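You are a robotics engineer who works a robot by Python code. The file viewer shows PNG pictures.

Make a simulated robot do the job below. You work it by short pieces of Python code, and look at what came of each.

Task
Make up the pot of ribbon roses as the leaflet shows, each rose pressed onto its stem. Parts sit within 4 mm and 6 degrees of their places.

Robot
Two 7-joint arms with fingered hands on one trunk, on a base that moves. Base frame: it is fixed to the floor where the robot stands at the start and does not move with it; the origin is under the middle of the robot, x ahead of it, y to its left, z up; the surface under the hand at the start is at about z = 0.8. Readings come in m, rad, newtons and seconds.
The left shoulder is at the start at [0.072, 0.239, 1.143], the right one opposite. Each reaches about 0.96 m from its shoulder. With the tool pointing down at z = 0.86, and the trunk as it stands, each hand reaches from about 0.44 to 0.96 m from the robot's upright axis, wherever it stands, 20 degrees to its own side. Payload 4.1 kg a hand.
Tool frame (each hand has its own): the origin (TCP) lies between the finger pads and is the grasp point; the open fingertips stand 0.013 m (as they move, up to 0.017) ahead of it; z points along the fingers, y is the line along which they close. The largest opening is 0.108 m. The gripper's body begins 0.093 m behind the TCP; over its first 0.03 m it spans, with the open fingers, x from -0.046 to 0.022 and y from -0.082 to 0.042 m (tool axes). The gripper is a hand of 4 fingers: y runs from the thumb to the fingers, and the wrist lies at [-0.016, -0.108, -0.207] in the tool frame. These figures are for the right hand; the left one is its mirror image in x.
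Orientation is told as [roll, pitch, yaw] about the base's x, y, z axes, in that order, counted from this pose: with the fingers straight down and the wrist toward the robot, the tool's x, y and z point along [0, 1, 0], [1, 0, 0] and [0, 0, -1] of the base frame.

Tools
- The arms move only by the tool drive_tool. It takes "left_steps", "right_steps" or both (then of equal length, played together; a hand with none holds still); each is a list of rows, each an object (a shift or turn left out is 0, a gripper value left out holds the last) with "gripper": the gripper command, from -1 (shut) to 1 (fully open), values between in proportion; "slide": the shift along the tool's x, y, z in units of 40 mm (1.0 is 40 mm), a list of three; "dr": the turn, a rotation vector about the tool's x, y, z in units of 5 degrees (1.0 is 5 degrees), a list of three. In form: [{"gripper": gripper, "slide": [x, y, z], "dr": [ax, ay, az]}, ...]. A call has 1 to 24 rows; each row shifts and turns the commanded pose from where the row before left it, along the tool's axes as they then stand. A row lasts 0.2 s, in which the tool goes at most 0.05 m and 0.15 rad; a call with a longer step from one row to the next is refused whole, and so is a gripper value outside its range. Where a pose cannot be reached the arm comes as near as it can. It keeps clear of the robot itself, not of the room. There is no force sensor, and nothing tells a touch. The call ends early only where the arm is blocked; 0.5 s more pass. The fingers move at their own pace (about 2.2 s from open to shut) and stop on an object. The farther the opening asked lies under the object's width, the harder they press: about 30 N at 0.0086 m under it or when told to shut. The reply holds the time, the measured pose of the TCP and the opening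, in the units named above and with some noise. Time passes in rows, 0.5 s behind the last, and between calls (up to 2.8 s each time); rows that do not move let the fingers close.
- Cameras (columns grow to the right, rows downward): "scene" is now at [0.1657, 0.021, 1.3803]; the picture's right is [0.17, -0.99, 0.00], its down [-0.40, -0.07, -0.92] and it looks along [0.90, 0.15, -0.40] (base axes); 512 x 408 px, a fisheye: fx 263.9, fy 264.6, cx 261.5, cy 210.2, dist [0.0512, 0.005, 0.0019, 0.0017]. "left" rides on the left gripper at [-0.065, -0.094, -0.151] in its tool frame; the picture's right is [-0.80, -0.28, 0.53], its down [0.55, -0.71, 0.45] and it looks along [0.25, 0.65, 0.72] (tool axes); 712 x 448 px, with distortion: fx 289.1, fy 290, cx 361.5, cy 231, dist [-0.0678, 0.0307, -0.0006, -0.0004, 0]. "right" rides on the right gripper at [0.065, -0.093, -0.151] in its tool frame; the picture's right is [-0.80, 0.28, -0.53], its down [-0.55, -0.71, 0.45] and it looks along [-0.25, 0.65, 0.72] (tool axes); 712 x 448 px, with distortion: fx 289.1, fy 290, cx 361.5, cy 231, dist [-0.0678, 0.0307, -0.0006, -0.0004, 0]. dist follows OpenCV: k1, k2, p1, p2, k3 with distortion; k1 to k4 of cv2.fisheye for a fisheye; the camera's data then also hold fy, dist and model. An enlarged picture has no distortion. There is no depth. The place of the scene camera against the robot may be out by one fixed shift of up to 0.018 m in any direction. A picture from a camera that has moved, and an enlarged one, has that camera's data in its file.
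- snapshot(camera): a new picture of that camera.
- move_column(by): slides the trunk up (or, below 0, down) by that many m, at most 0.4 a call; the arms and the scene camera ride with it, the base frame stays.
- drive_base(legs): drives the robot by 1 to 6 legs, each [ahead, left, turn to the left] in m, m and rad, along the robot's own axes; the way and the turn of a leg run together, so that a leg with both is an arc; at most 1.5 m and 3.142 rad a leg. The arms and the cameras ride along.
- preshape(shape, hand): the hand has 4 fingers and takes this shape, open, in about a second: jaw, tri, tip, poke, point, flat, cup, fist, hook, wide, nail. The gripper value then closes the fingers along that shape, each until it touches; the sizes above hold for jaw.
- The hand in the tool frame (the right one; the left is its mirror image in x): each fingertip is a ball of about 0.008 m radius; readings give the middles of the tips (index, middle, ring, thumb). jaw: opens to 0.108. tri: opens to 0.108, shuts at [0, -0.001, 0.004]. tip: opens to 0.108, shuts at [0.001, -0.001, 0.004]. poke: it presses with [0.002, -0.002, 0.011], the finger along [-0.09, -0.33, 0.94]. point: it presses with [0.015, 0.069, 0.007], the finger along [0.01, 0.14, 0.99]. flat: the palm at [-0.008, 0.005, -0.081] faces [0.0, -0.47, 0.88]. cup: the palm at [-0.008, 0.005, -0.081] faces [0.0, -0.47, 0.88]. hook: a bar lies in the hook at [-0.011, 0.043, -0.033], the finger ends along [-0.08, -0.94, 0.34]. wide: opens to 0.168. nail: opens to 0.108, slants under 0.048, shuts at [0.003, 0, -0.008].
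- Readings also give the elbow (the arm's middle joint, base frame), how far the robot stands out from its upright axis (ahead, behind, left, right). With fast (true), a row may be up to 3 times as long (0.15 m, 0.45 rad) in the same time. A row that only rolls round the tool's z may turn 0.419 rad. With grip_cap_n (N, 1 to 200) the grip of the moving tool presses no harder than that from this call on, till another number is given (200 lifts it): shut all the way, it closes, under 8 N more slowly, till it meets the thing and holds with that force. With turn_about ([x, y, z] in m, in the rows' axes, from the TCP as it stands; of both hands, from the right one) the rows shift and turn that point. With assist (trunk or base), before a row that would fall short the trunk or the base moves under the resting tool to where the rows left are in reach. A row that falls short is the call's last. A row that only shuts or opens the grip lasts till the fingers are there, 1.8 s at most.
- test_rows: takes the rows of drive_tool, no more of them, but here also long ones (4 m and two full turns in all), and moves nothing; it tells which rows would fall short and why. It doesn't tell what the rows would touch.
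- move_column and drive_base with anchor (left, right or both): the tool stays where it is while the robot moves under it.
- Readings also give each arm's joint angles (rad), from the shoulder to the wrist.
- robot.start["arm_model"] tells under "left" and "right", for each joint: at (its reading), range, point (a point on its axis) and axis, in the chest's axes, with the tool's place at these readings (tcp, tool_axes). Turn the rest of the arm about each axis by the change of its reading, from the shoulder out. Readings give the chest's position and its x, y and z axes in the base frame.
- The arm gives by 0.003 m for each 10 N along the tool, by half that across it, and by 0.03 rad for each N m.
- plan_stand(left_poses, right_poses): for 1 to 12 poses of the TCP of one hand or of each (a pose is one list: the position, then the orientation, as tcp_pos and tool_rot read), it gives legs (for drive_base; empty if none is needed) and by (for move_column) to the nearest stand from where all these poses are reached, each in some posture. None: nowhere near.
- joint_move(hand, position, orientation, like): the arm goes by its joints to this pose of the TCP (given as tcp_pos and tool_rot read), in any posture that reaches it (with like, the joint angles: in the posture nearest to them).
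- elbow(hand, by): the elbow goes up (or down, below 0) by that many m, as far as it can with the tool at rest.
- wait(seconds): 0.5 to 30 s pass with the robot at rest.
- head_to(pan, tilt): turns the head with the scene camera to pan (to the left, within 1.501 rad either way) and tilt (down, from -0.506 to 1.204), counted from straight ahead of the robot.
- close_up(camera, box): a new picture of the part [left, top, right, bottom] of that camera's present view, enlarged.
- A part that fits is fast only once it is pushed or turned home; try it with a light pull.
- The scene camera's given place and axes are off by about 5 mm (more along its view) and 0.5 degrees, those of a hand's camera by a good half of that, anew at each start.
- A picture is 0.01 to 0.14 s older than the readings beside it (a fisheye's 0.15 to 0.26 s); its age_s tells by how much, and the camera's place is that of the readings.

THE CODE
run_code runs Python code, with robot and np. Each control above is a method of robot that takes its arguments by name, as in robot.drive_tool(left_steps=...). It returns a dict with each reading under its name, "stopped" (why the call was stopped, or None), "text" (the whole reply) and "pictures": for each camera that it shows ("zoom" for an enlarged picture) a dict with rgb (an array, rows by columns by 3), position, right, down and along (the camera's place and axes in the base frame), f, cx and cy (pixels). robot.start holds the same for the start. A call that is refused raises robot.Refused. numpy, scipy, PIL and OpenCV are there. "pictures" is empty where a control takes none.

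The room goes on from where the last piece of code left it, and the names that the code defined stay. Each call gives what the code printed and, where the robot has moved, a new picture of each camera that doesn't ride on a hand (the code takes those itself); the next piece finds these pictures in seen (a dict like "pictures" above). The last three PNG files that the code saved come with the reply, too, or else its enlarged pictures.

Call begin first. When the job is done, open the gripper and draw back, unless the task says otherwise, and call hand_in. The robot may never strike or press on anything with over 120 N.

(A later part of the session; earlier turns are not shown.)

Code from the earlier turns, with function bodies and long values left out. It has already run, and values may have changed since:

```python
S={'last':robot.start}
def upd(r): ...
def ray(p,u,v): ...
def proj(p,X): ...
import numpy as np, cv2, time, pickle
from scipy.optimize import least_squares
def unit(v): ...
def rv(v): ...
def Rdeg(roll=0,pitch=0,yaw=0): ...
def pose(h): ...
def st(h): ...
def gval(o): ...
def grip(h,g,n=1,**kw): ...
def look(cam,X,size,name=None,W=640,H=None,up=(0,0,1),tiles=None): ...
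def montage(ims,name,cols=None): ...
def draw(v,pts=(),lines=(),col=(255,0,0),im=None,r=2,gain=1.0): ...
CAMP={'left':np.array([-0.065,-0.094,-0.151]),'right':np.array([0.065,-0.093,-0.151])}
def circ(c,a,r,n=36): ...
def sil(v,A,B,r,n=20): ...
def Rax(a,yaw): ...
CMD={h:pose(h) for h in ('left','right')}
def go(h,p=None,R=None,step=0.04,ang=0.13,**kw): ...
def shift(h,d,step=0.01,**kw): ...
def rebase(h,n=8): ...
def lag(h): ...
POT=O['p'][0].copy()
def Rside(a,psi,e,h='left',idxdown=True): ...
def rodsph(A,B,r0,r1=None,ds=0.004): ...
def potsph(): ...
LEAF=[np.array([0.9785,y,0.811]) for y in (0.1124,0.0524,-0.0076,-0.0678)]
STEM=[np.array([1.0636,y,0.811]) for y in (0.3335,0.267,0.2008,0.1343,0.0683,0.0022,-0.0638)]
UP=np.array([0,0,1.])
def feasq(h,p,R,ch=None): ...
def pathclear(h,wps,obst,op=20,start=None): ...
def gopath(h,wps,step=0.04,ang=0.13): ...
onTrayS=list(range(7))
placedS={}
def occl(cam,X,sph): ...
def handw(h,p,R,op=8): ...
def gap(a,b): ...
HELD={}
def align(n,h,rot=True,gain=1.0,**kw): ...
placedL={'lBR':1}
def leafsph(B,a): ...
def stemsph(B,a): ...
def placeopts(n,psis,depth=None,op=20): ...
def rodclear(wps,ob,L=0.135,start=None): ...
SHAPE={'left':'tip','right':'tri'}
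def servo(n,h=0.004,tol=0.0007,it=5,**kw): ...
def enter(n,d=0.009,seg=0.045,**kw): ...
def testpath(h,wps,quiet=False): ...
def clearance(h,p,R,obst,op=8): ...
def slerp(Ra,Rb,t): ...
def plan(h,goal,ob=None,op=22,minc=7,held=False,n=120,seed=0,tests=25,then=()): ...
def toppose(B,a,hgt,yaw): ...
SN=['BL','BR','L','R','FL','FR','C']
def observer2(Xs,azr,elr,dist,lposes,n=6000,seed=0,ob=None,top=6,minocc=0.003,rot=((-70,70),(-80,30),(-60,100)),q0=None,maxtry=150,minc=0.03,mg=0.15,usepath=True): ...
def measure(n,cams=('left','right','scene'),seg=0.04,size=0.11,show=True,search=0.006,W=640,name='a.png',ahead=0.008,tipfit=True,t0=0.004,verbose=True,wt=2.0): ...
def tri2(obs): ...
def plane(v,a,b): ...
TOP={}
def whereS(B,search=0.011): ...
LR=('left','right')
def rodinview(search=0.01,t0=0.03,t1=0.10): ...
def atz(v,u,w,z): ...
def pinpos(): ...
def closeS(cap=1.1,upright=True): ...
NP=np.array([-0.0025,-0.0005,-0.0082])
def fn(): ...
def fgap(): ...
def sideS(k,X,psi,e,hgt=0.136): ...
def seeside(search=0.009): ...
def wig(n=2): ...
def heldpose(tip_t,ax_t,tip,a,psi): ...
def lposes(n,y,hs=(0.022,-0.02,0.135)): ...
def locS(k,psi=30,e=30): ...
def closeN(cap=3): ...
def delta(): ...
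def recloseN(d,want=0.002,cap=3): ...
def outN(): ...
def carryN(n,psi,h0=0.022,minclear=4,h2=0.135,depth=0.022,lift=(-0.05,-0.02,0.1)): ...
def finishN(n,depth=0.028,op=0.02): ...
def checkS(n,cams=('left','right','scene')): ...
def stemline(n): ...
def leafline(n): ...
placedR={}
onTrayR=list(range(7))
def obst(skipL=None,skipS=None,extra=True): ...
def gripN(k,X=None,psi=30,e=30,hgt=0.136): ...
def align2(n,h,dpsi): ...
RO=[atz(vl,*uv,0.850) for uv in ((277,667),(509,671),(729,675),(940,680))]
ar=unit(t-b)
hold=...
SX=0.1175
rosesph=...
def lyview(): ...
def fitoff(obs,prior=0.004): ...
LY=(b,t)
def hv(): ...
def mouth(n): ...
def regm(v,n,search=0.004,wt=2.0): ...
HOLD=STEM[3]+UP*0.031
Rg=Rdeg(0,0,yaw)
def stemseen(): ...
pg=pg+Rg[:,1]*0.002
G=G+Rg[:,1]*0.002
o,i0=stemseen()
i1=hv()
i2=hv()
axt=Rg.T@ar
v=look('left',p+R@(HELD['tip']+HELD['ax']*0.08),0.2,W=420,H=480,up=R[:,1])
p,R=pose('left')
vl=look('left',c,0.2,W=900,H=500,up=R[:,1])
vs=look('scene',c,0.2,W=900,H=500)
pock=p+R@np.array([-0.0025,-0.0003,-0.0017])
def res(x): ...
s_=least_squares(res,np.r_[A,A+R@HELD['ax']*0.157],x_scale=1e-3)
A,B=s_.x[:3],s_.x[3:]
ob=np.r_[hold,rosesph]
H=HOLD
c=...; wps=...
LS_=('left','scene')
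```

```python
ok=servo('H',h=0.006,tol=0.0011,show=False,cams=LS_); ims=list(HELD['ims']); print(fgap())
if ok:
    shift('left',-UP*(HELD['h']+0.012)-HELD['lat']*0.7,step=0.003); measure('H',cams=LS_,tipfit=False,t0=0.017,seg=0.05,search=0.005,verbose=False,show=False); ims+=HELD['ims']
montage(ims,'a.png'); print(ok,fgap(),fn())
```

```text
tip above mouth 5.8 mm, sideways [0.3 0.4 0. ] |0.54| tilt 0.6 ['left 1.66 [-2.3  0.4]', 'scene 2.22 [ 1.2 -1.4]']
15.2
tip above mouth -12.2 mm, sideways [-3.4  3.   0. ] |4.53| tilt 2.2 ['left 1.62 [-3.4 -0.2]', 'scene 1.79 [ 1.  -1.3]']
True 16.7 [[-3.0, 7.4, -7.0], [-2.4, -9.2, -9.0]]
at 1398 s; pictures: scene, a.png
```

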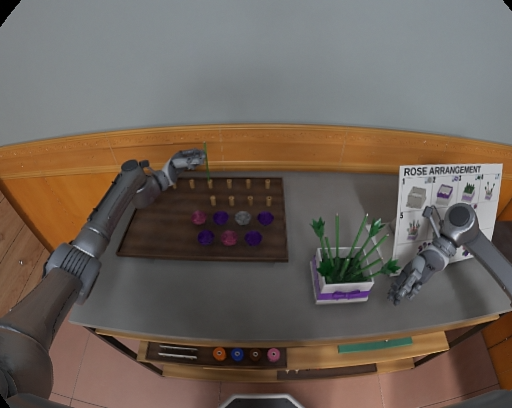

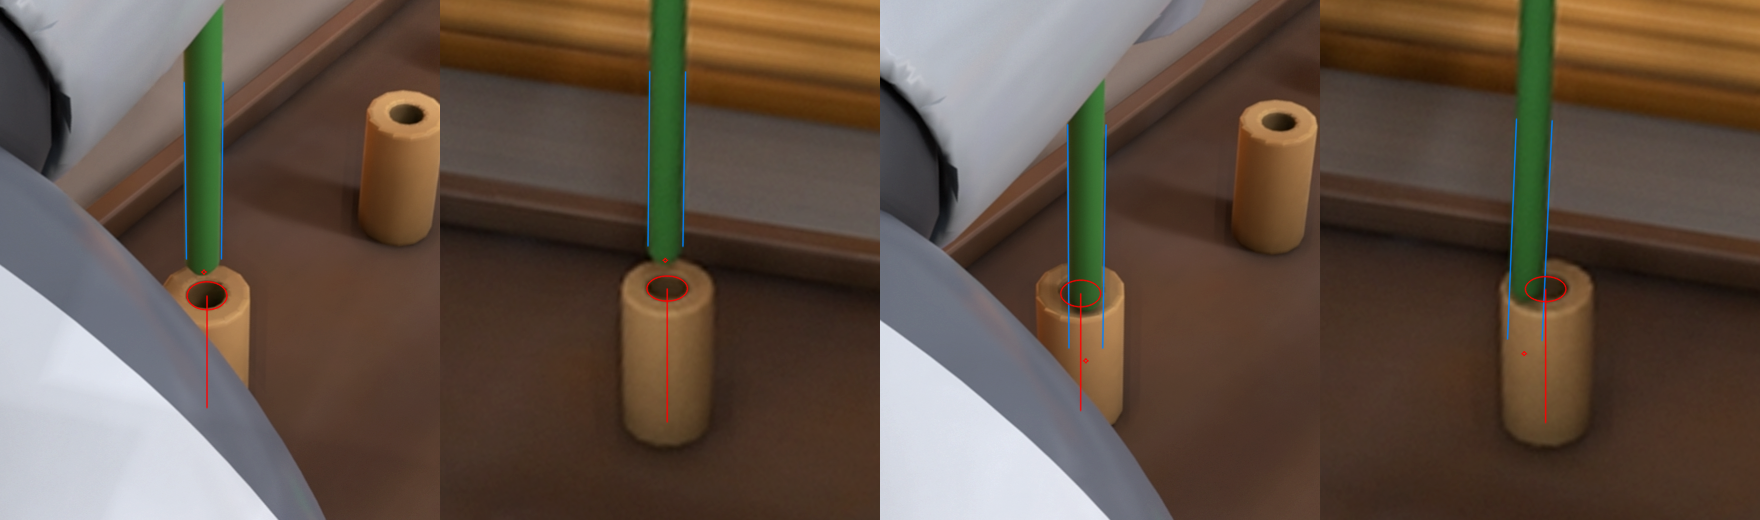

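```python
shift('left',[0,0,0.008],step=0.004); HELD['tip']=HELD['tip']+HELD['ax']*0.011; print(fgap(),fn(),lag('left'))
V=measure('H',cams=LS_,search=0.007,seg=0.035)
```

```text
13.9 [[-3.4, 5.5, -7.5], [-2.1, -8.3, -8.2]] [ 0.   0.5 -0.9]
   ['left 1.23 [-1.9  0.8]', 'scene 2.31 [ 1.1 -1.5]']
   left score 1.22 off 3.8 2.8
   scene score 0.00 off -7.2 -7.2
   tip [(-4.8, 0.33), (-5.0, 0.0)]
tip above mouth 6.3 mm, sideways [-1.8  4.4  0. ] |4.76| tilt 3.1
at 1399 s; pictures: scene, a.png
```

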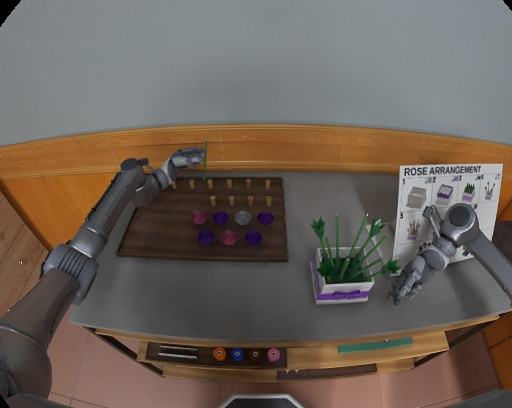

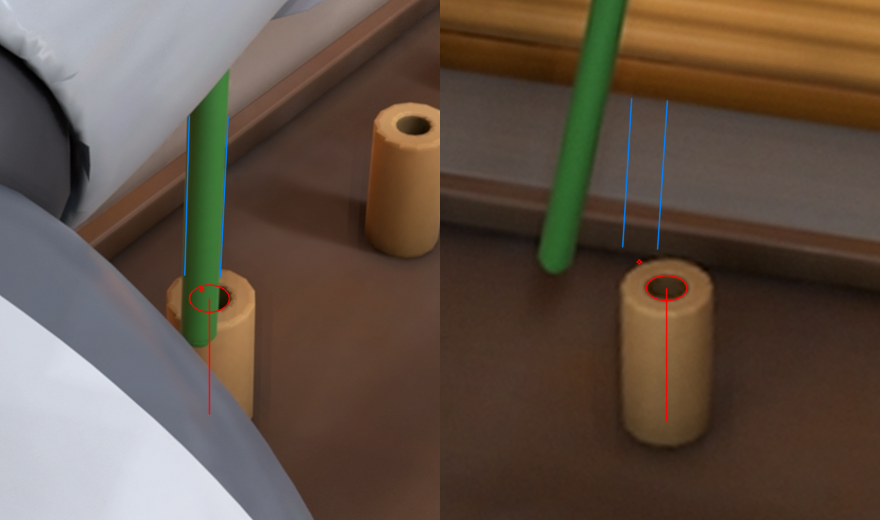

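```python
vl,vs=V; off=lambda u,w:(u+100,w+60)
tp,e=tri2([(vl,*off(199,341)),(vs,*off(553-440,270))]); n1,_=plane(vl,off(199,335),off(211,100)); n2,_=plane(vs,off(556-440,255),off(608-440,5)); ax=unit(np.cross(n1,n2)); ax*=np.sign(ax[2]); print((tp-HOLD)*1e3,e,ax)
p,R=pose('left'); HELD.update(tip=R.T@(tp-p),ax=R.T@ax); V=measure('H',cams=LS_,search=0.005,seg=0.035); print(HELD['tip'],HELD['ax'],S['last']['time'])
```

```text
[-11.2835  17.0587   9.3695] [0.1, 0.1] [ 0.0707 -0.1654  0.9837]
   ['left 1.23 [-1.8  0.7]', 'scene 2.31 [ 1.1 -1.5]']
   left score 1.15 off 0.2 0.4
   scene score 1.28 off 0.2 0.0
   tip [(-0.2, 0.9), (0.0, 0.86)]
tip above mouth 9.3 mm, sideways [-11.3  17.3   0. ] |20.65| tilt 10.8 
[ 0.0981  0.0029 -0.0327] [-0.9541 -0.0556  0.2943] 1398.8
at 1399 s; pictures: a.png
```

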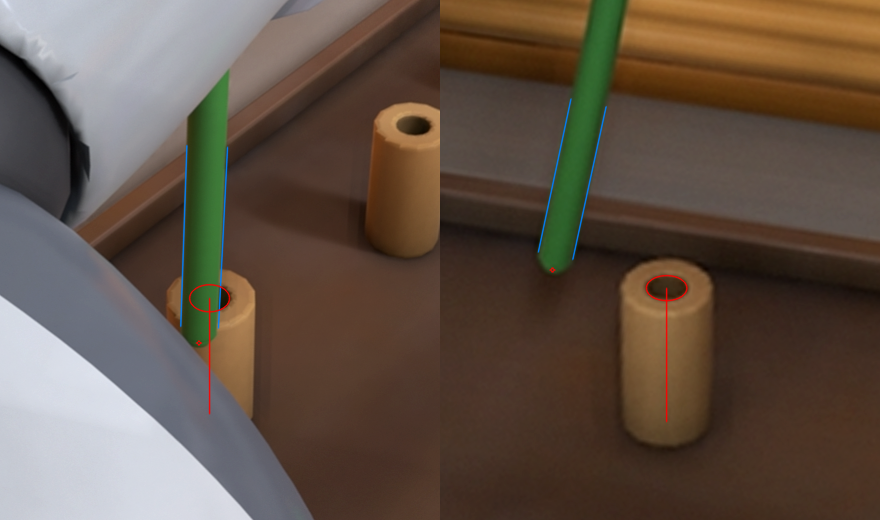

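```python
tp,ax=HELD['w']; p,R=CMD['left']; Q=rv(np.cross(ax,UP)*0.65); pn,Rn=HOLD+UP*0.005+Q@(p-tp),Q@R
print(pathclear('left',[(pn,Rn),(pn-UP*0.022,Rn)],np.r_[hold,rosesph],8),testpath('left',[(pn,Rn),(pn-UP*0.022,Rn)]))
go('left',pn,Rn,step=0.012,ang=0.08); ims=[]; kw=dict(cams=LS_,search=0.008,seg=0.035,verbose=False,show=False,t0=0.005)
measure('H',tipfit=True,**kw); print(fgap(),S['last']['time']); ims+=HELD['ims']; ok=False
for i in range(4):
    if fgap()<12.9 or np.linalg.norm(HELD['lat'])>0.012: break
    if np.linalg.norm(HELD['lat'])<0.0011 and HELD['h']<0.0045: ok=True; break
    align('H',0.003,rot=False,gain=0.9); measure('H',tipfit=False,**kw); print(fgap(),S['last']['time'])
if ok:
    shift('left',-UP*(HELD['h']+0.005)-HELD['lat']*0.7,step=0.004); kw.update(t0=0.01,seg=0.04); measure('H',tipfit=False,**kw); print(fgap())
ims+=HELD['ims']; montage(ims,'a.png'); print(ok)
```

```text
[28, 11] True
tip above mouth 5.9 mm, sideways [ 5.6 -0.5  0. ] |5.60| tilt 3.5 ['left 0.78 [-2.6 -0.1]', 'scene 2.28 [ 0.9 -1.6]']
16.6 1399.7
tip above mouth 3.7 mm, sideways [-0.4 -0.4  0. ] |0.55| tilt 3.9 ['left 0.59 [-2.  -6.2]', 'scene 2.14 [ 0.9 -1.4]']
16.6 1400.4
tip above mouth -5.8 mm, sideways [-0.1  0.7  0. ] |0.70| tilt 3.8 ['left 1.28 [-3.4  0.7]', 'scene 2.04 [ 1.1 -1.4]']
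16.6
True
at 1402 s; pictures: scene, a.png
```

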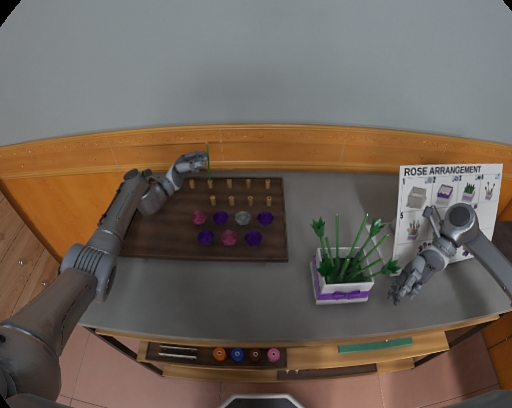

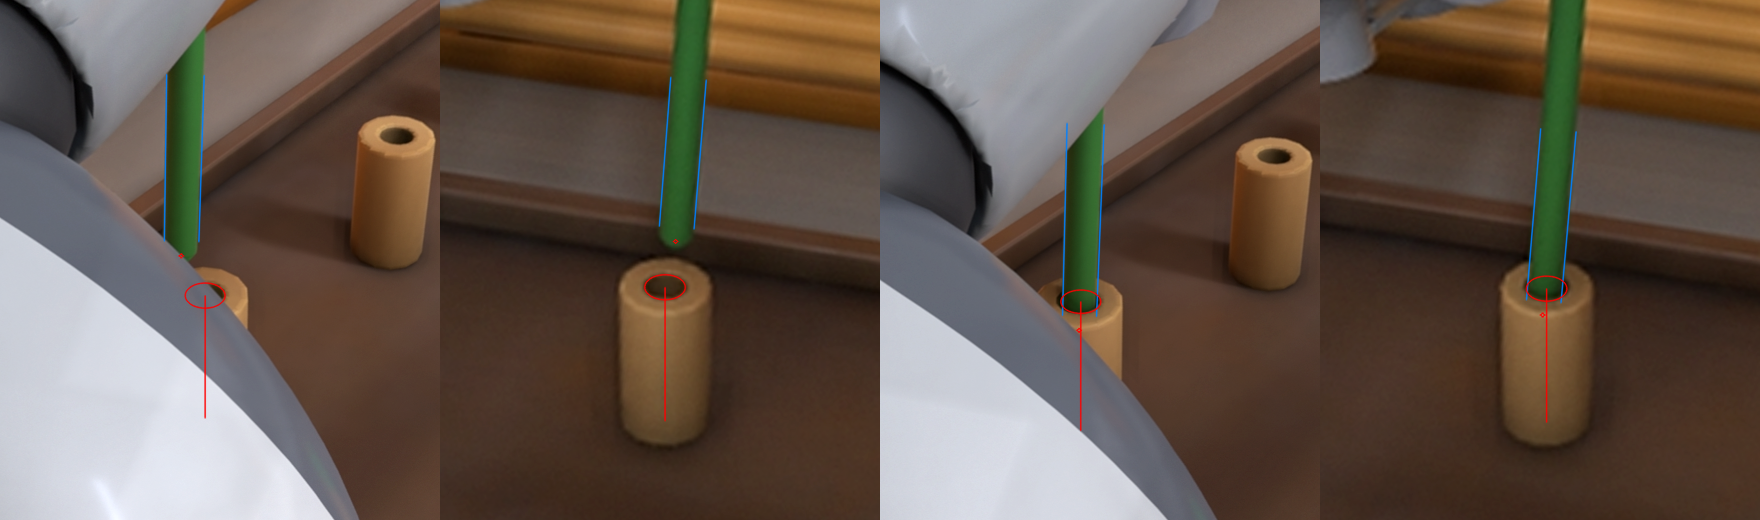

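```python
tp,ax=HELD['w']; shift('left',-UP*0.009-np.r_[ax[:2]*0.07,0],step=0.004); print(fgap(),lag('left'))
grip('left',gval(0.02),n=2); p,R=CMD['left']; u=unit(np.r_[R[:2,2],0])
go('left',p-u*0.04+UP*0.015,step=0.012); onTrayS.append(3)
v=look('scene',STEM[3]+UP*0.08,0.16,W=480,H=600); montage([draw(v,[STEM[3]+UP*0.157],[circ(STEM[3]+UP*0.031,UP,0.0075)],gain=1.3)],'a.png')
```

```text
16.6 [ 1.9  0.9 -1.4]
at 1406 s; pictures: scene, a.png
```

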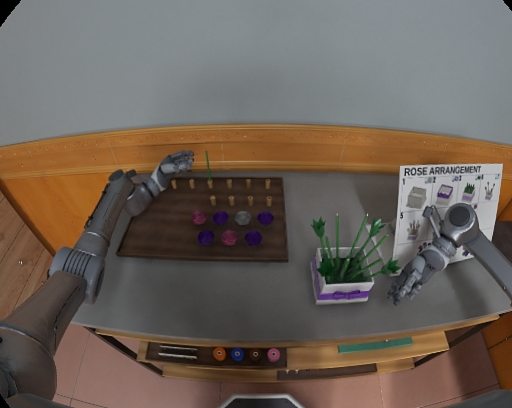

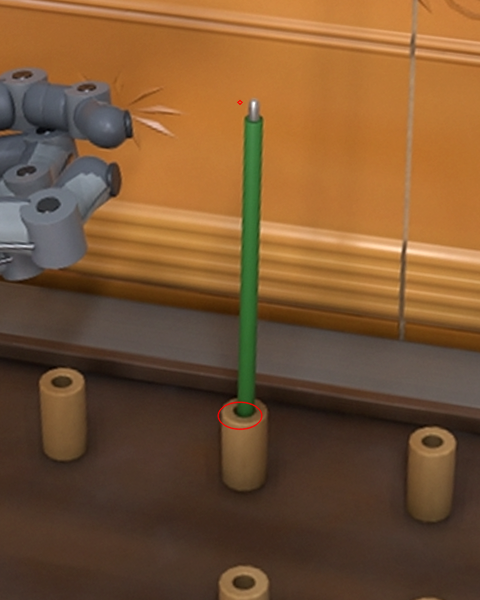

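```python
go('left',CMD['left'][0]+[-0.03,0.02,0.09],step=0.025)
Rt=Rax(UP,0); pre=toppose(STEM[3],UP,0.128,0)[0]+UP*0.075
w=plan('left',(pre,Rt),op=20,minc=12); gopath('left',w,step=0.03); rebase('left',1); go('left',pre,Rt); rebase('left',2)
G,X,ok,im=whereS(STEM[3],0.013); print((X-STEM[3])*1e3,ok)
m,am=mouth('C'); v=look('right',m+UP*0.01,0.11,W=540,H=540)
montage([im,draw(v,[],[circ(m,am,0.0035),[m,m+am*0.05]],gain=1.3)],'a.png')
a_=np.array([np.cos(np.radians(30)),0.06,-np.sin(np.radians(30))]); HELD.update(ax=unit(a_),tip=NP-unit(a_)*0.136)
placeopts('C',list(range(-130,41,10)),depth=0.02,op=16)
for y in (-100,-70,-40,-10,20,30):
    pre=lposes('C',y,(0.005,))[0]; cl=pre[0]+pre[1]@CAMP['left']; d=m-cl; print(y,'los %.0f'%np.degrees(np.arctan2(d[1],d[0])),'occl %.0f'%(occl(cl,m+am*0.004,obst())*1e3))
```

```text
plan 1 [26]
   stem at grip height, tool mm [-2.7  2.3 78.7] scores 1.18 0.92
[  0.8561  -3.4626 149.5   ] True
C   25  24  25  23  23  25  25  24  25  25  24  25  25  24  25  24  23  23
  -130-120-110-100 -90 -80 -70 -60 -50 -40 -30 -20 -10   0  10  20  30  40
-100 los -129 occl 1
-70 los -99 occl 4
-40 los -69 occl 9
-10 los -39 occl 1
20 los -9 occl 12
30 los 1 occl 12
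at 1411 s; pictures: scene, a.png
```

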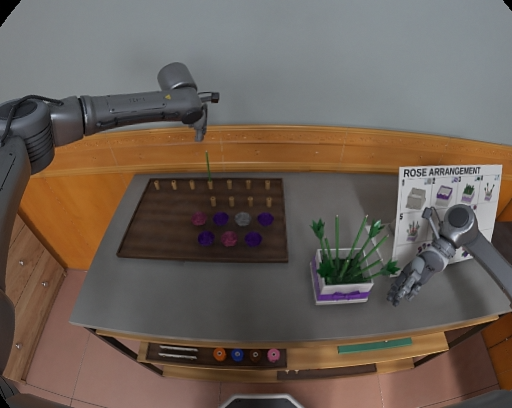

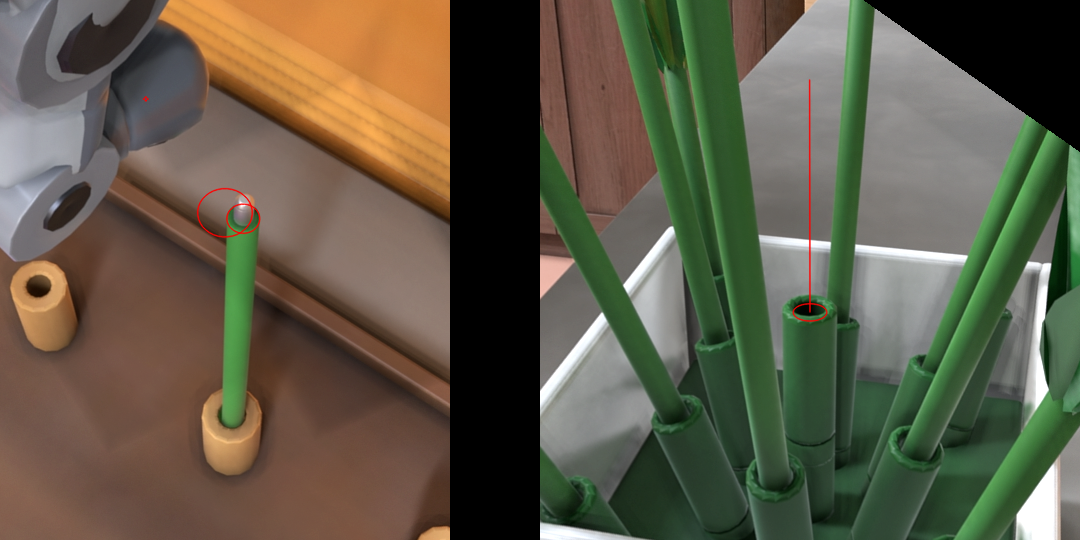

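```python
d,ims=gripN(3,X+[0.002,0.001,0],psi=20,e=30,hgt=0.137); montage(ims,'b.png')
if not (0.0002<d<0.0033 and fgap()>17.3): raise RuntimeError('not centred')
ims=outN(); montage(ims,'c.png'); n='C'
if fgap()<16.8: raise RuntimeError('check grip')
carryN(n,20,h2=0.125,lift=(-0.05,-0.03,0.12)); V=measure(n,search=0.01,cams=LR)
```

```text
plan 1 [19]
   t 1417.6 forward -1.8 mm (raw -1.8), tilt -1.5, score 1.36, gap 33.6 [[-1.0, 17.2, -7.0], [-0.9, -16.4, -8.3]]
   t 1417.6 forward -1.8 mm (raw -1.8), tilt -1.5, score 1.36, gap 33.6 [[-1.0, 17.2, -7.0], [-0.9, -16.4, -8.3]]
   t 1419.1 forward -3.8 mm (raw -5.9), tilt -3.5, score 1.37, gap 17.7 [[-2.7, 9.5, -7.1], [-1.6, -8.1, -8.4]]
   t 1421.4 forward -1.4 mm (raw -1.4), tilt -3.2, score 1.32, gap 30.5 [[-2.8, 14.9, -6.5], [-1.4, -15.5, -8.8]]
   t 1422.7 forward 0.9 mm (raw 1.1), tilt -2.2, score 1.34, gap 18.8 [[-3.0, 8.7, -6.2], [-2.1, -9.9, -9.0]]
   t 1424.3 forward 0.9 mm (raw 1.1), tilt -5.0, score 1.37, gap 18.8 [[-3.0, 8.7, -6.2], [-2.1, -9.9, -9.0]]
   left score 1.35 off 5.1 2.4
   scene score 1.36 off 4.7 1.7
   tip [(-2.8, 0.91), (-2.4, 0.79)]
in hand tip [-118.3   -4.5   68.9] axis [ 0.841  0.029 -0.541] turned 1.9 [[-3.0, 8.7, -6.2], [8.5, -4.1, -57.4], [-2.1, -9.9, -9.0]]
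clear hand [98, 64, 27] part [46, 16]
to the right hand 105
plan 1 [125]
1430.1 17.9 [[-3.0, 8.7, -6.2], [-2.7, -9.1, -8.4]]
in hand: score 1.41 0.83 tip [-0.1172 -0.0079  0.0706] axis [ 0.8326  0.0512 -0.5514] turned 1.5
1433.0 17.9 [[-3.0, 8.7, -6.2], [-2.7, -9.1, -8.4]]
   ['left 0.87 [ 1.8 -2.4]', 'right 0.88 [-0.1 -0.8]']
   left score 1.33 off 0.2 -0.1
   right score 1.30 off 5.0 4.2
   tip [(1.5, 0.97), (1.6, 0.94)]
tip above mouth 23.1 mm, sideways [-5.8  0.2 -0. ] |5.81| tilt 1.9
at 1433 s; pictures: scene, b.png, c.png, a.png
```

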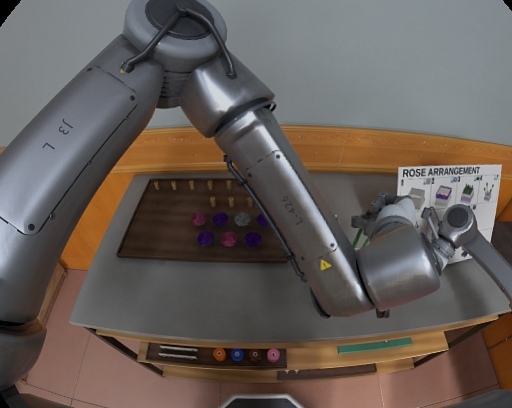

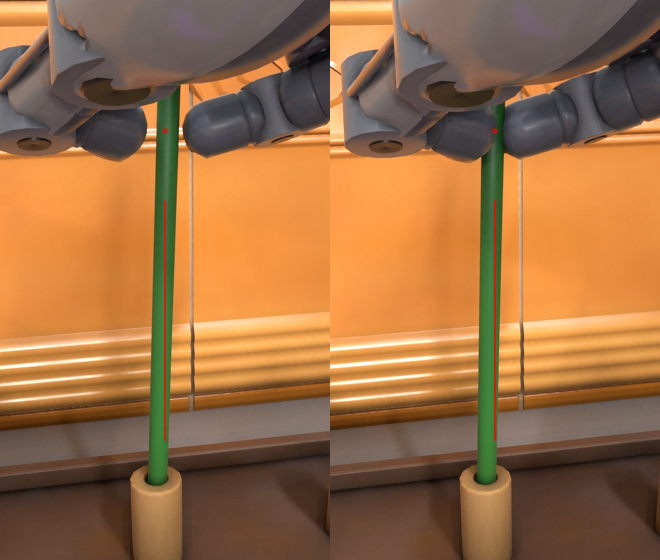

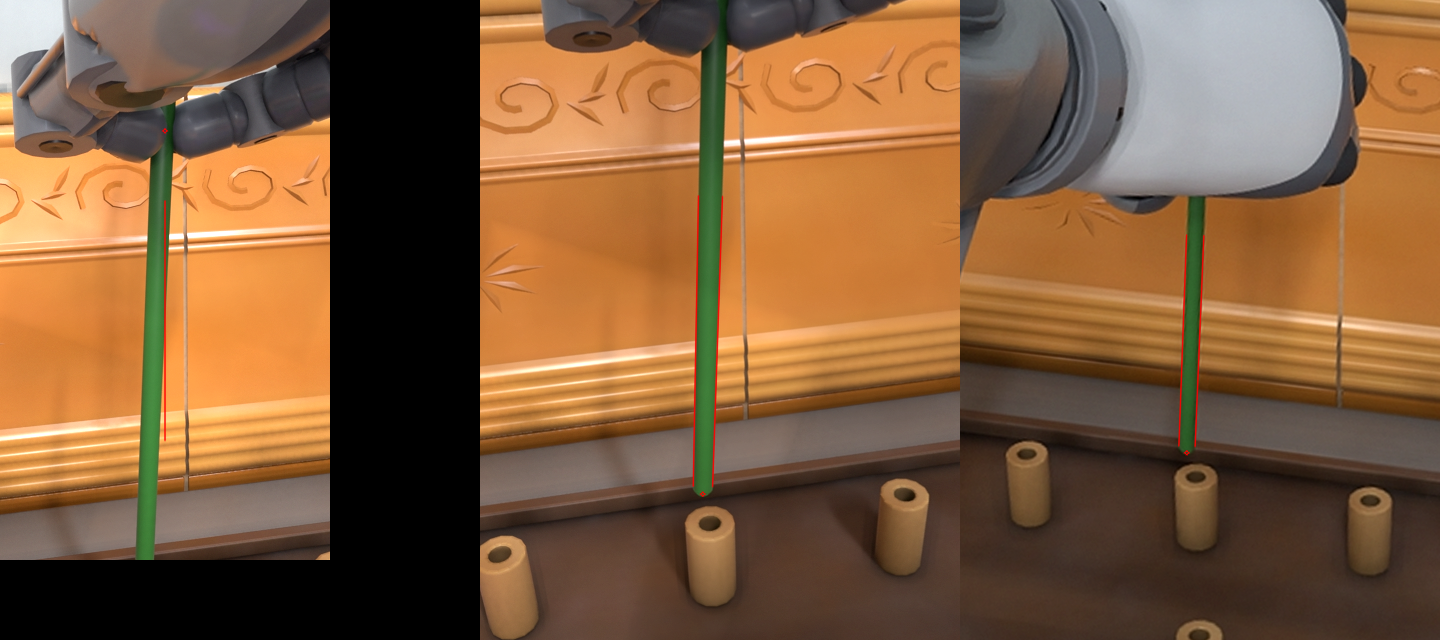

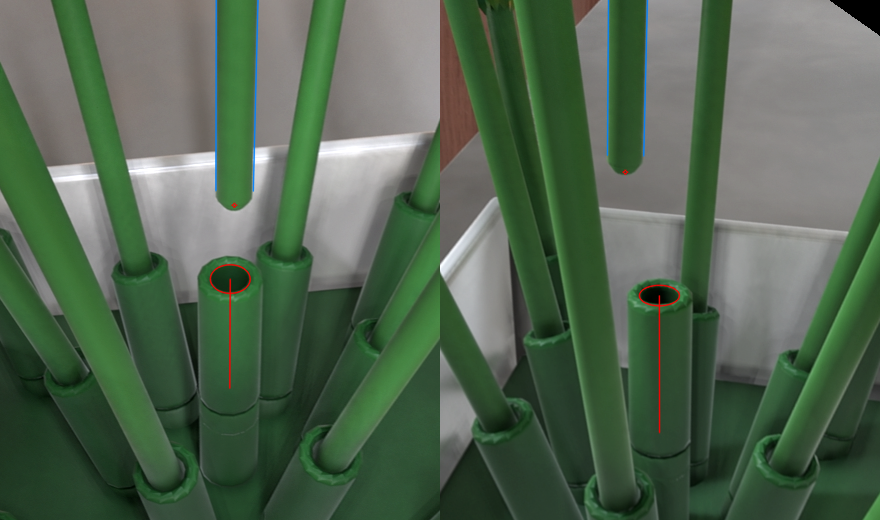

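```python
ok=servo(n,h=0.005,tol=0.0007,show=False,cams=LR); ims=list(HELD['ims']); print(fgap())
if ok: enter(n,show=False,cams=LR); ims+=HELD['ims']
montage(ims,'a.png'); print(ok,fgap(),fn())
```

```text
tip above mouth 4.8 mm, sideways [-0.9  2.6  0. ] |2.69| tilt 0.3 ['left 0.84 [ 0.5 -2.7]', 'right 0.88 [-0.1 -0.7]']
tip above mouth 4.4 mm, sideways [-0.4  0.2  0. ] |0.48| tilt 0.4 ['left 0.84 [ 1.3 -2.5]', 'right 0.87 [-0.1 -0.7]']
17.9
lag [ 0.5  1.2 -1.8]
tip above mouth -9.4 mm, sideways [ 0.2 -0.3 -0. ] |0.39| tilt 0.4 ['left 0.66 [ 1.7 -2.2]', 'right 0.67 [-0.1 -0.6]']
True 17.9 [[-3.0, 8.7, -6.2], [-2.7, -9.1, -8.4]]
at 1437 s; pictures: scene, a.png
```

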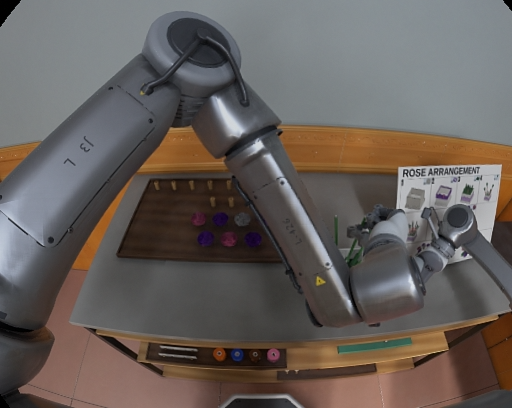

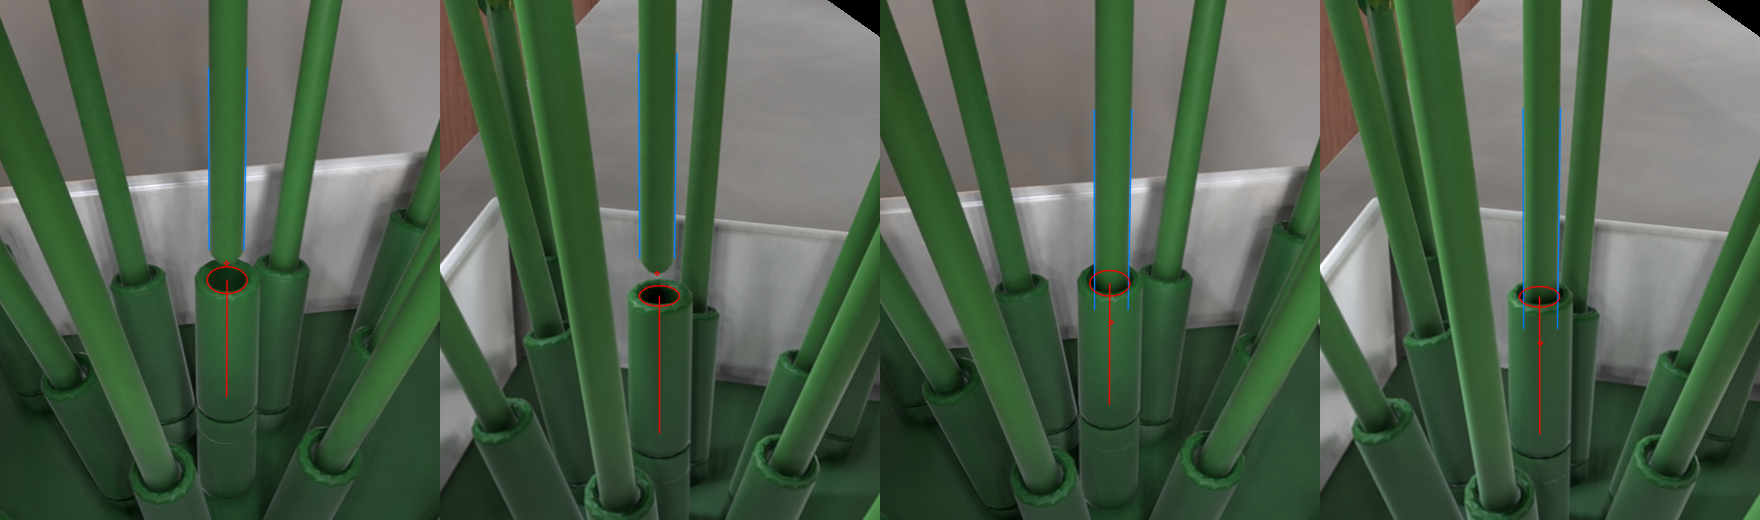

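```python
im=finishN(n,depth=0.029); V,ims=checkS(n,('left',))
w=plan('left',([0.80,-0.03,1.08],Rdeg(20,-20,-80)),op=20,minc=14); gopath('left',w,step=0.03); rebase('left',1)
montage([im]+ims,'a.png')
V=[look(cm,POT+[0,0,0.07],0.26,W=900,H=800) for cm in ('scene','left')]; montage([draw(v,[],gain=1.3) for v in V],'b.png')
```

```text
clear [20, 28]
[ 1.5  0.4 -1.1] 17.9
plan 1 [36]
at 1444 s; pictures: scene, a.png, b.png
```

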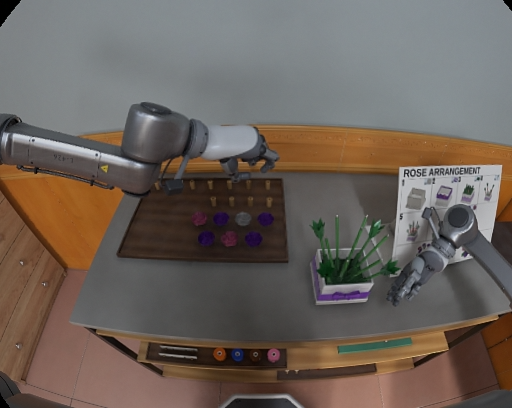

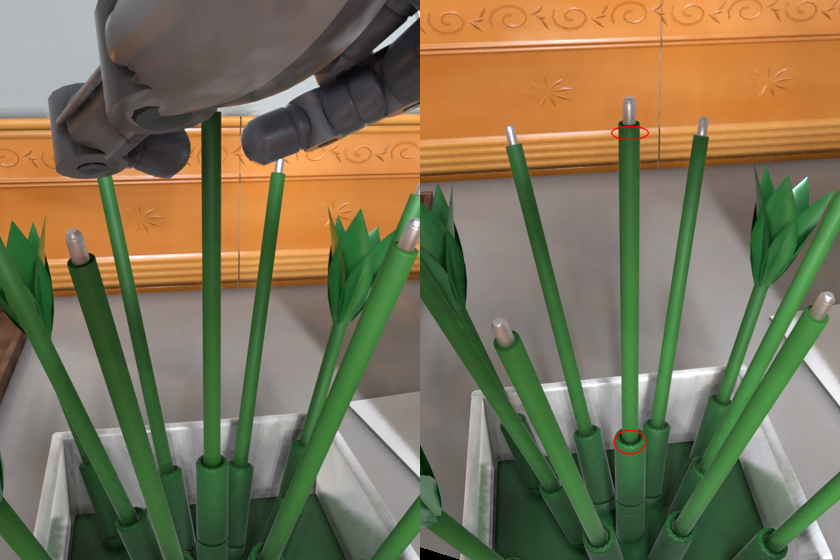

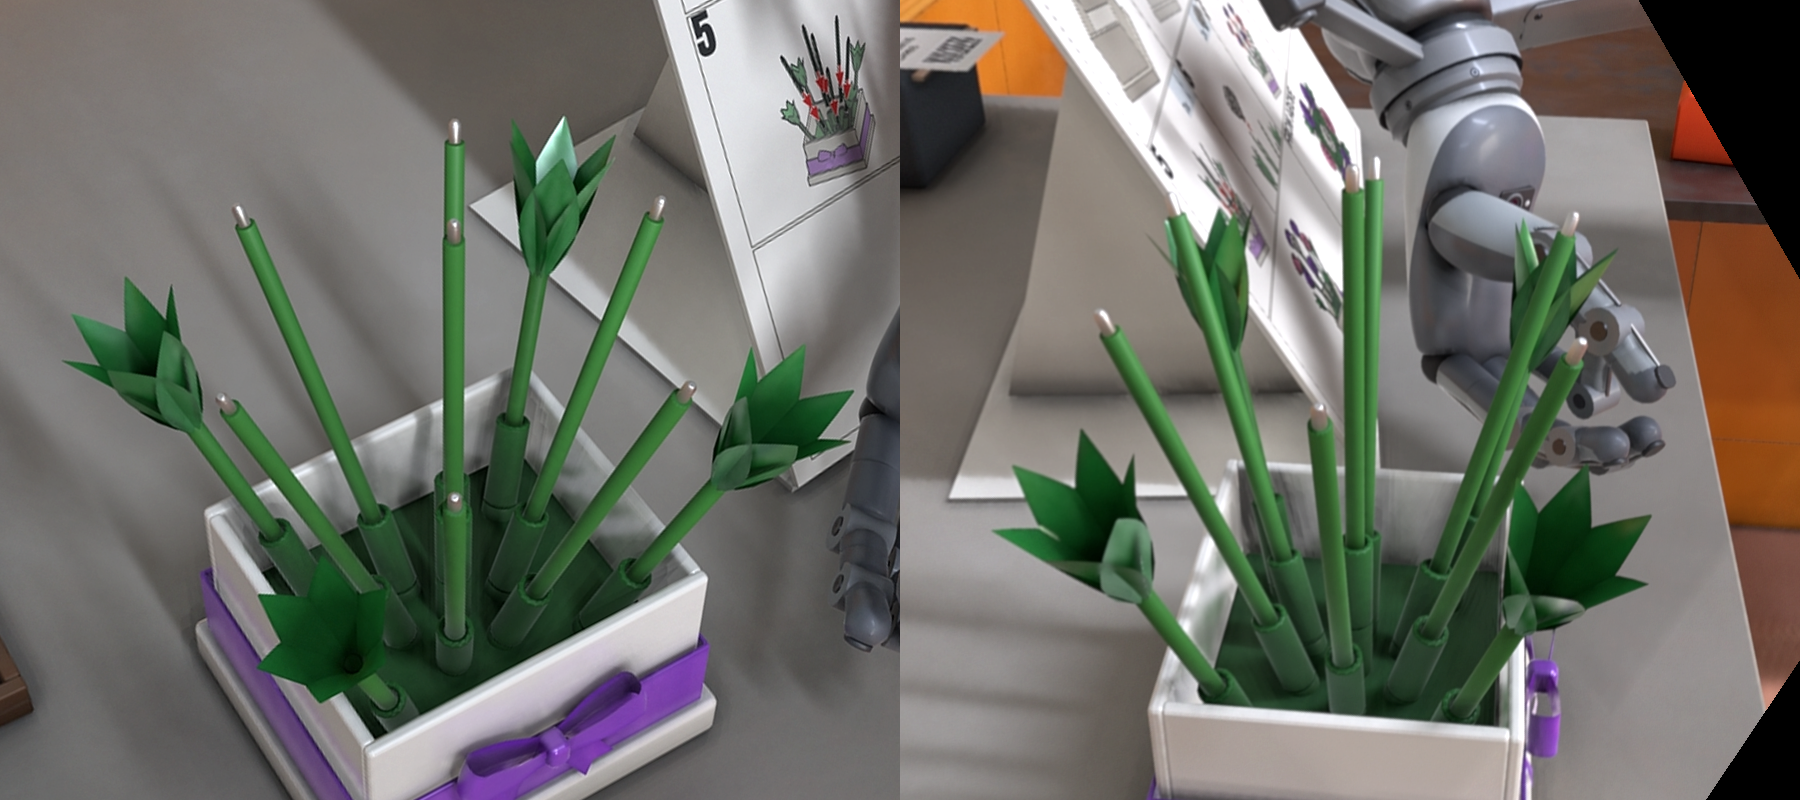

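```python
PX={'BR':((455,142),(277,217)),'C':((454,241),(453,193)),'BL':((245,226),(210,333)),'R':((654,219),(475,181)),'L':((231,409),(420,426)),'FR':((682,399),(667,235)),'FL':((454,510),(674,361))}
for k,(a,b_) in PX.items():
    sh,e=tri2([(V[0],*a),(V[1],*b_)]); m,am=mouth(k); d=sh-m; TOP[k]=(sh,unit(d))
    print(k,(sh*1e3).round(1),e,'above mouth %.1f'%(np.linalg.norm(d)*1e3),'lean',((d-(d@am)*am)*1e3).round(1))
# side look at the roses
R=Rside(UP,10,8); p=np.array([0.76,0.17,0.93])
w=plan('left',(p,R),op=20,minc=14); gopath('left',w,step=0.03); rebase('left',1); st('left')
v=look('left',[0.823,0.114,0.835],0.075,W=800,H=800); v2=look('left',[0.86,0.05,0.835],0.25,W=1000,H=800)
montage([draw(v,[],gain=1.4),draw(v2,[],gain=1.4)],'a.png'); print(v['position'])
```

```text
BR [ 759.8 -276.9  990.7] [0.5, 0.5] above mouth 119.7 lean [ 5.5 -6.3 -2.3]
C [ 702.8 -241.2 1017.4] [0.2, 0.2] above mouth 118.7 lean [ 2.6 -1.6 -0. ]
BL [ 761.8 -207.6  990.6] [0.1, 0.1] above mouth 119.2 lean [ 7.8  0.6 -2. ]
R [ 702.8 -308.5  990.8] [0.1, 0.1] above mouth 119.4 lean [ 2.5 -6.6 -1.9]
L [ 703.1 -172.3  990.5] [0.3, 0.3] above mouth 118.3 lean [ 3.2  5.2 -1.5]
FR [ 643.6 -275.6  991.1] [0.1, 0.1] above mouth 119.1 lean [-2.7 -4.7 -1.4]
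FL [ 643.8 -204.8  991.5] [0.3, 0.3] above mouth 119.0 lean [-2.3  3.7 -1.1]
plan 1 [54]
left p [0.759  0.1709 0.9296] rpy [ 82.45   0.   -79.98] open 0.0203 q [0.934, 1.222, -1.908, 2.162, -1.136, -1.077, 0.829] t 1446.1
[0.5864 0.234  0.8871]
at 1446 s; pictures: scene, a.png
```

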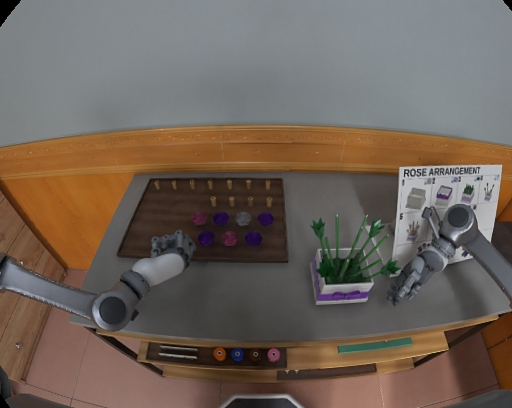

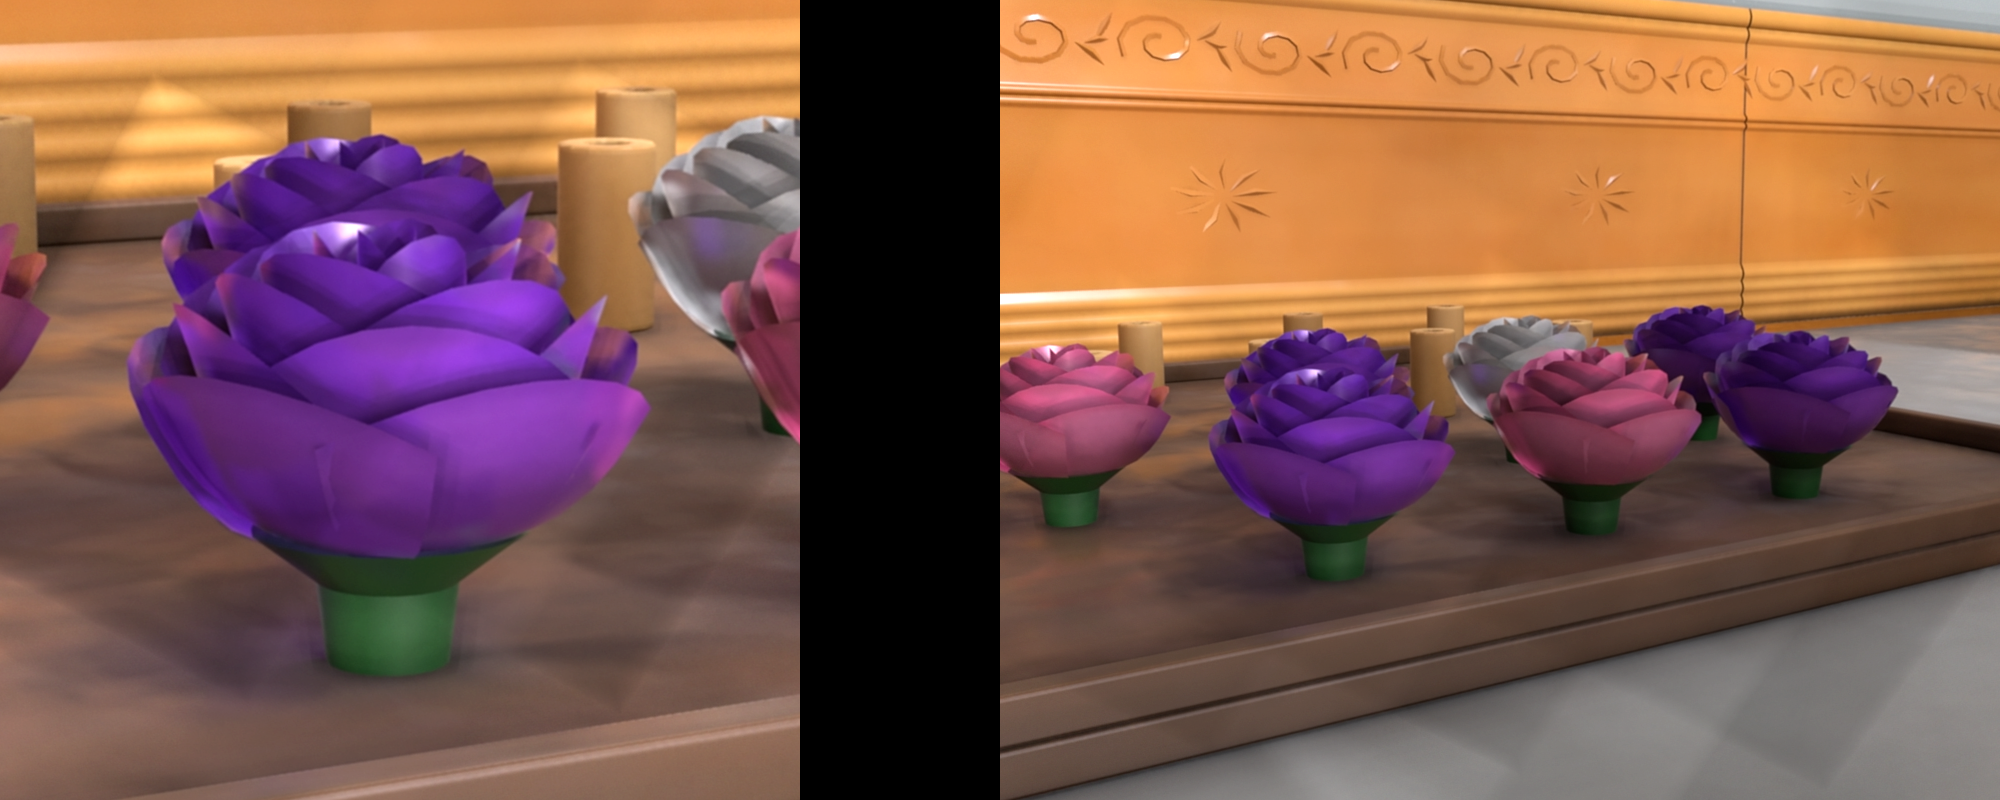

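```python
src='''
PROF=np.array([(5.85,0),(6.5,7.4),(12.6,12.6),(17.5,17),(22,22),(24.2,26.5),(22,31),(15,37),(5,41)])/1000
def rosemodel(B,a):
    o=[np.r_[B+a*0.005,0.007],np.r_[B+a*0.016,0.011],np.r_[B+a*0.026,0.0155]]+[np.r_[c,0.009] for c in circ(B+a*0.0265,a,0.0157,12)[:-1]]
    return np.array(o)
def obst(skipL=None,skipS=None,extra=True,skipR=None):
    o=[potsph()]+[rosemodel(RB[j],UP) for j in onTrayR if j!=skipR]+[rosemodel(*TOP[n]) for n in placedR]
    o+=[leafsph(*leafline(n)) for n in placedL]+[stemsph(*stemline(n)) for n in placedS]
    o+=[rodsph(b,b+[0,0,0.026],0.008) for b in LEAF+STEM]
    return np.concatenate(o)
RP=np.array([0,-0.001,0.0035]); HG=0.0255
def rosepose(B,a,psi,e): R=Rside(a,psi,e); return B+a*HG-R@RP,R
def rosesil(v,B,a):
    P=np.concatenate([proj(v,circ(B+a*h,a,r,48)[:-1]) for r,h in PROF[2:]]); return cv2.convexHull(P.astype(np.float32))[:,0]
def drawrose(v,B,a,im=None,gain=1.3,col=(255,255,0)):
    im=draw(v,[],[circ(B,a,0.00585)]+list(sil(v,B,B+a*0.0074,0.0062,2)),gain=gain,im=im,col=col)
    cv2.polylines(im,[np.round(rosesil(v,B,a)*16).astype(np.int32)],True,col,1,cv2.LINE_AA,4); return im
'''
open('lib17.py','w').write(src); exec(src)
RB=[np.r_[x[:2],0.8085] for x in RO]+[np.array([0.823,0.114,0.8085]),np.array([0.822,0.05,0.8085]),np.array([0.821,-0.014,0.8085])]
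RC=['pink','purple','grey','purple','purple','pink','purple']; SHAPE['left']='tri'
psis=list(range(-150,61,15)); print('     ',''.join('%4d'%x for x in psis))
for j in (2,3,6):
    ob=obst(skipR=j); s=''
    for ps in psis:
        p,R=rosepose(RB[j],UP,ps,60); c=gap(handw('left',p,R,58),ob)*1e3; s+=('%4d'%min(c,99) if feasq('left',p,R) is not None else '   .')
    print('r%d   '%j,s)
for n in ['C']+SN[:6]:
    ob=np.concatenate([obst()]+([rosemodel(*TOP[k]) for k in SN if k!=n] if n!='C' else [])); s=''
    for ps in psis:
        p,R=rosepose(*TOP[n],ps,60); c=clearance('left',p,R,ob,56)*1e3; s+=('%4d'%min(c,99) if feasq('left',p,R) is not None and feasq('left',p+TOP[n][1]*0.06,R) is not None else '   .')
    print('%-5s'%n,s)
v=look('left',[0.86,0.05,0.835],0.25,W=1000,H=500); im=None
for B in RB: im=drawrose(v,B,UP,im)
montage([im],'a.png'); SHAPE['left']='nail'
```

```text
-150-135-120-105 -90 -75 -60 -45 -30 -15   0  15  30  45  60
r2       .   .   .   .   3   7   6   4  -2  -6  -8 -13 -10  -1   8
r3       .   .   .   .   .   7  14   7  -1  -5  -6  -1   5   9   8
r6       .   .   .  11  10   9  12   7  -1  -5  -6  -2   4  11   8
C        .   .  29  29  29  29  29  29  29  29  29  29  29  29  29
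BL       .   .   .   .   6   7   4   2   1   6   7   2   4   9   9
BR       .   .   .   .   .   4   3  -1   0   6  10  14   8   4   7
L        .   8   8  12  10   7   5   1   4   8   4   3   2   7   6
R        .   .   .   .   3   4   5   9   8   4   6  12  14   9   7
FL       9   5   8  15  12   8   7  11  14   .   .   4   .   7   4
FR       6   7   7  11   9   5   7  13  16  12  11  15  11   7   5
at 1446 s; pictures: a.png
```

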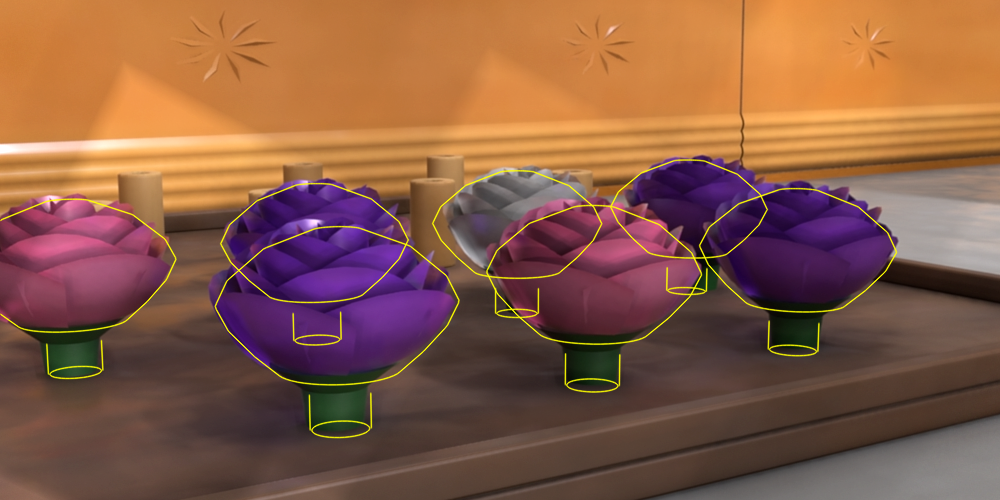

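```python
go('left',CMD['left'][0]+[0.02,0,0.07],step=0.03)
Rg=Rside(UP,-60,60); w=plan('left',(np.array([0.90,0.02,0.96]),Rg),op=20,minc=20); gopath('left',w,step=0.03); rebase('left',1)
r=upd(robot.preshape(shape='tri',hand='left')); SHAPE['left']='tri'; grip('left',gval(0.06),n=2,grip_cap_n=3)
def rposes(n,psi,e=60,hs=(0.015,0.0,0.06)): return [rosepose(TOP[n][0]+TOP[n][1]*h,TOP[n][1],psi,e) for h in hs]
sh,ax=TOP['C']
O=observer2([sh+UP*0.004,sh-UP*0.03,sh+UP*0.06],(45,75),(0,14),(0.17,0.26),rposes('C',0)+rposes('BR',15)+rposes('R',15),n=40000,maxtry=1500,rot=((-40,80),(-70,50),(-70,40)),mg=0.2)
vl=look('left',[0.88,0.03,0.835],0.24,W=900,H=700); vs=look('scene',[0.86,0.05,0.835],0.3,W=900,H=700); ims=[]
for v in (vl,vs):
    im=None
    for B in RB: im=drawrose(v,B,UP,im)
    ims.append(im)
montage(ims,'a.png')
```

```text
plan 1 [107]
0 [ 0.695  -0.3578  0.9442] [ 79.   7. -17.] az 61 el 6 D 0.26 occl 9 clear 30 left 43 [-0.3   0.58  0.27  1.9  -1.37  0.84 -2.76]
2267 {'clear': 1370, 'left': 3, 'ik': 126}
at 1454 s; pictures: scene, a.png
```

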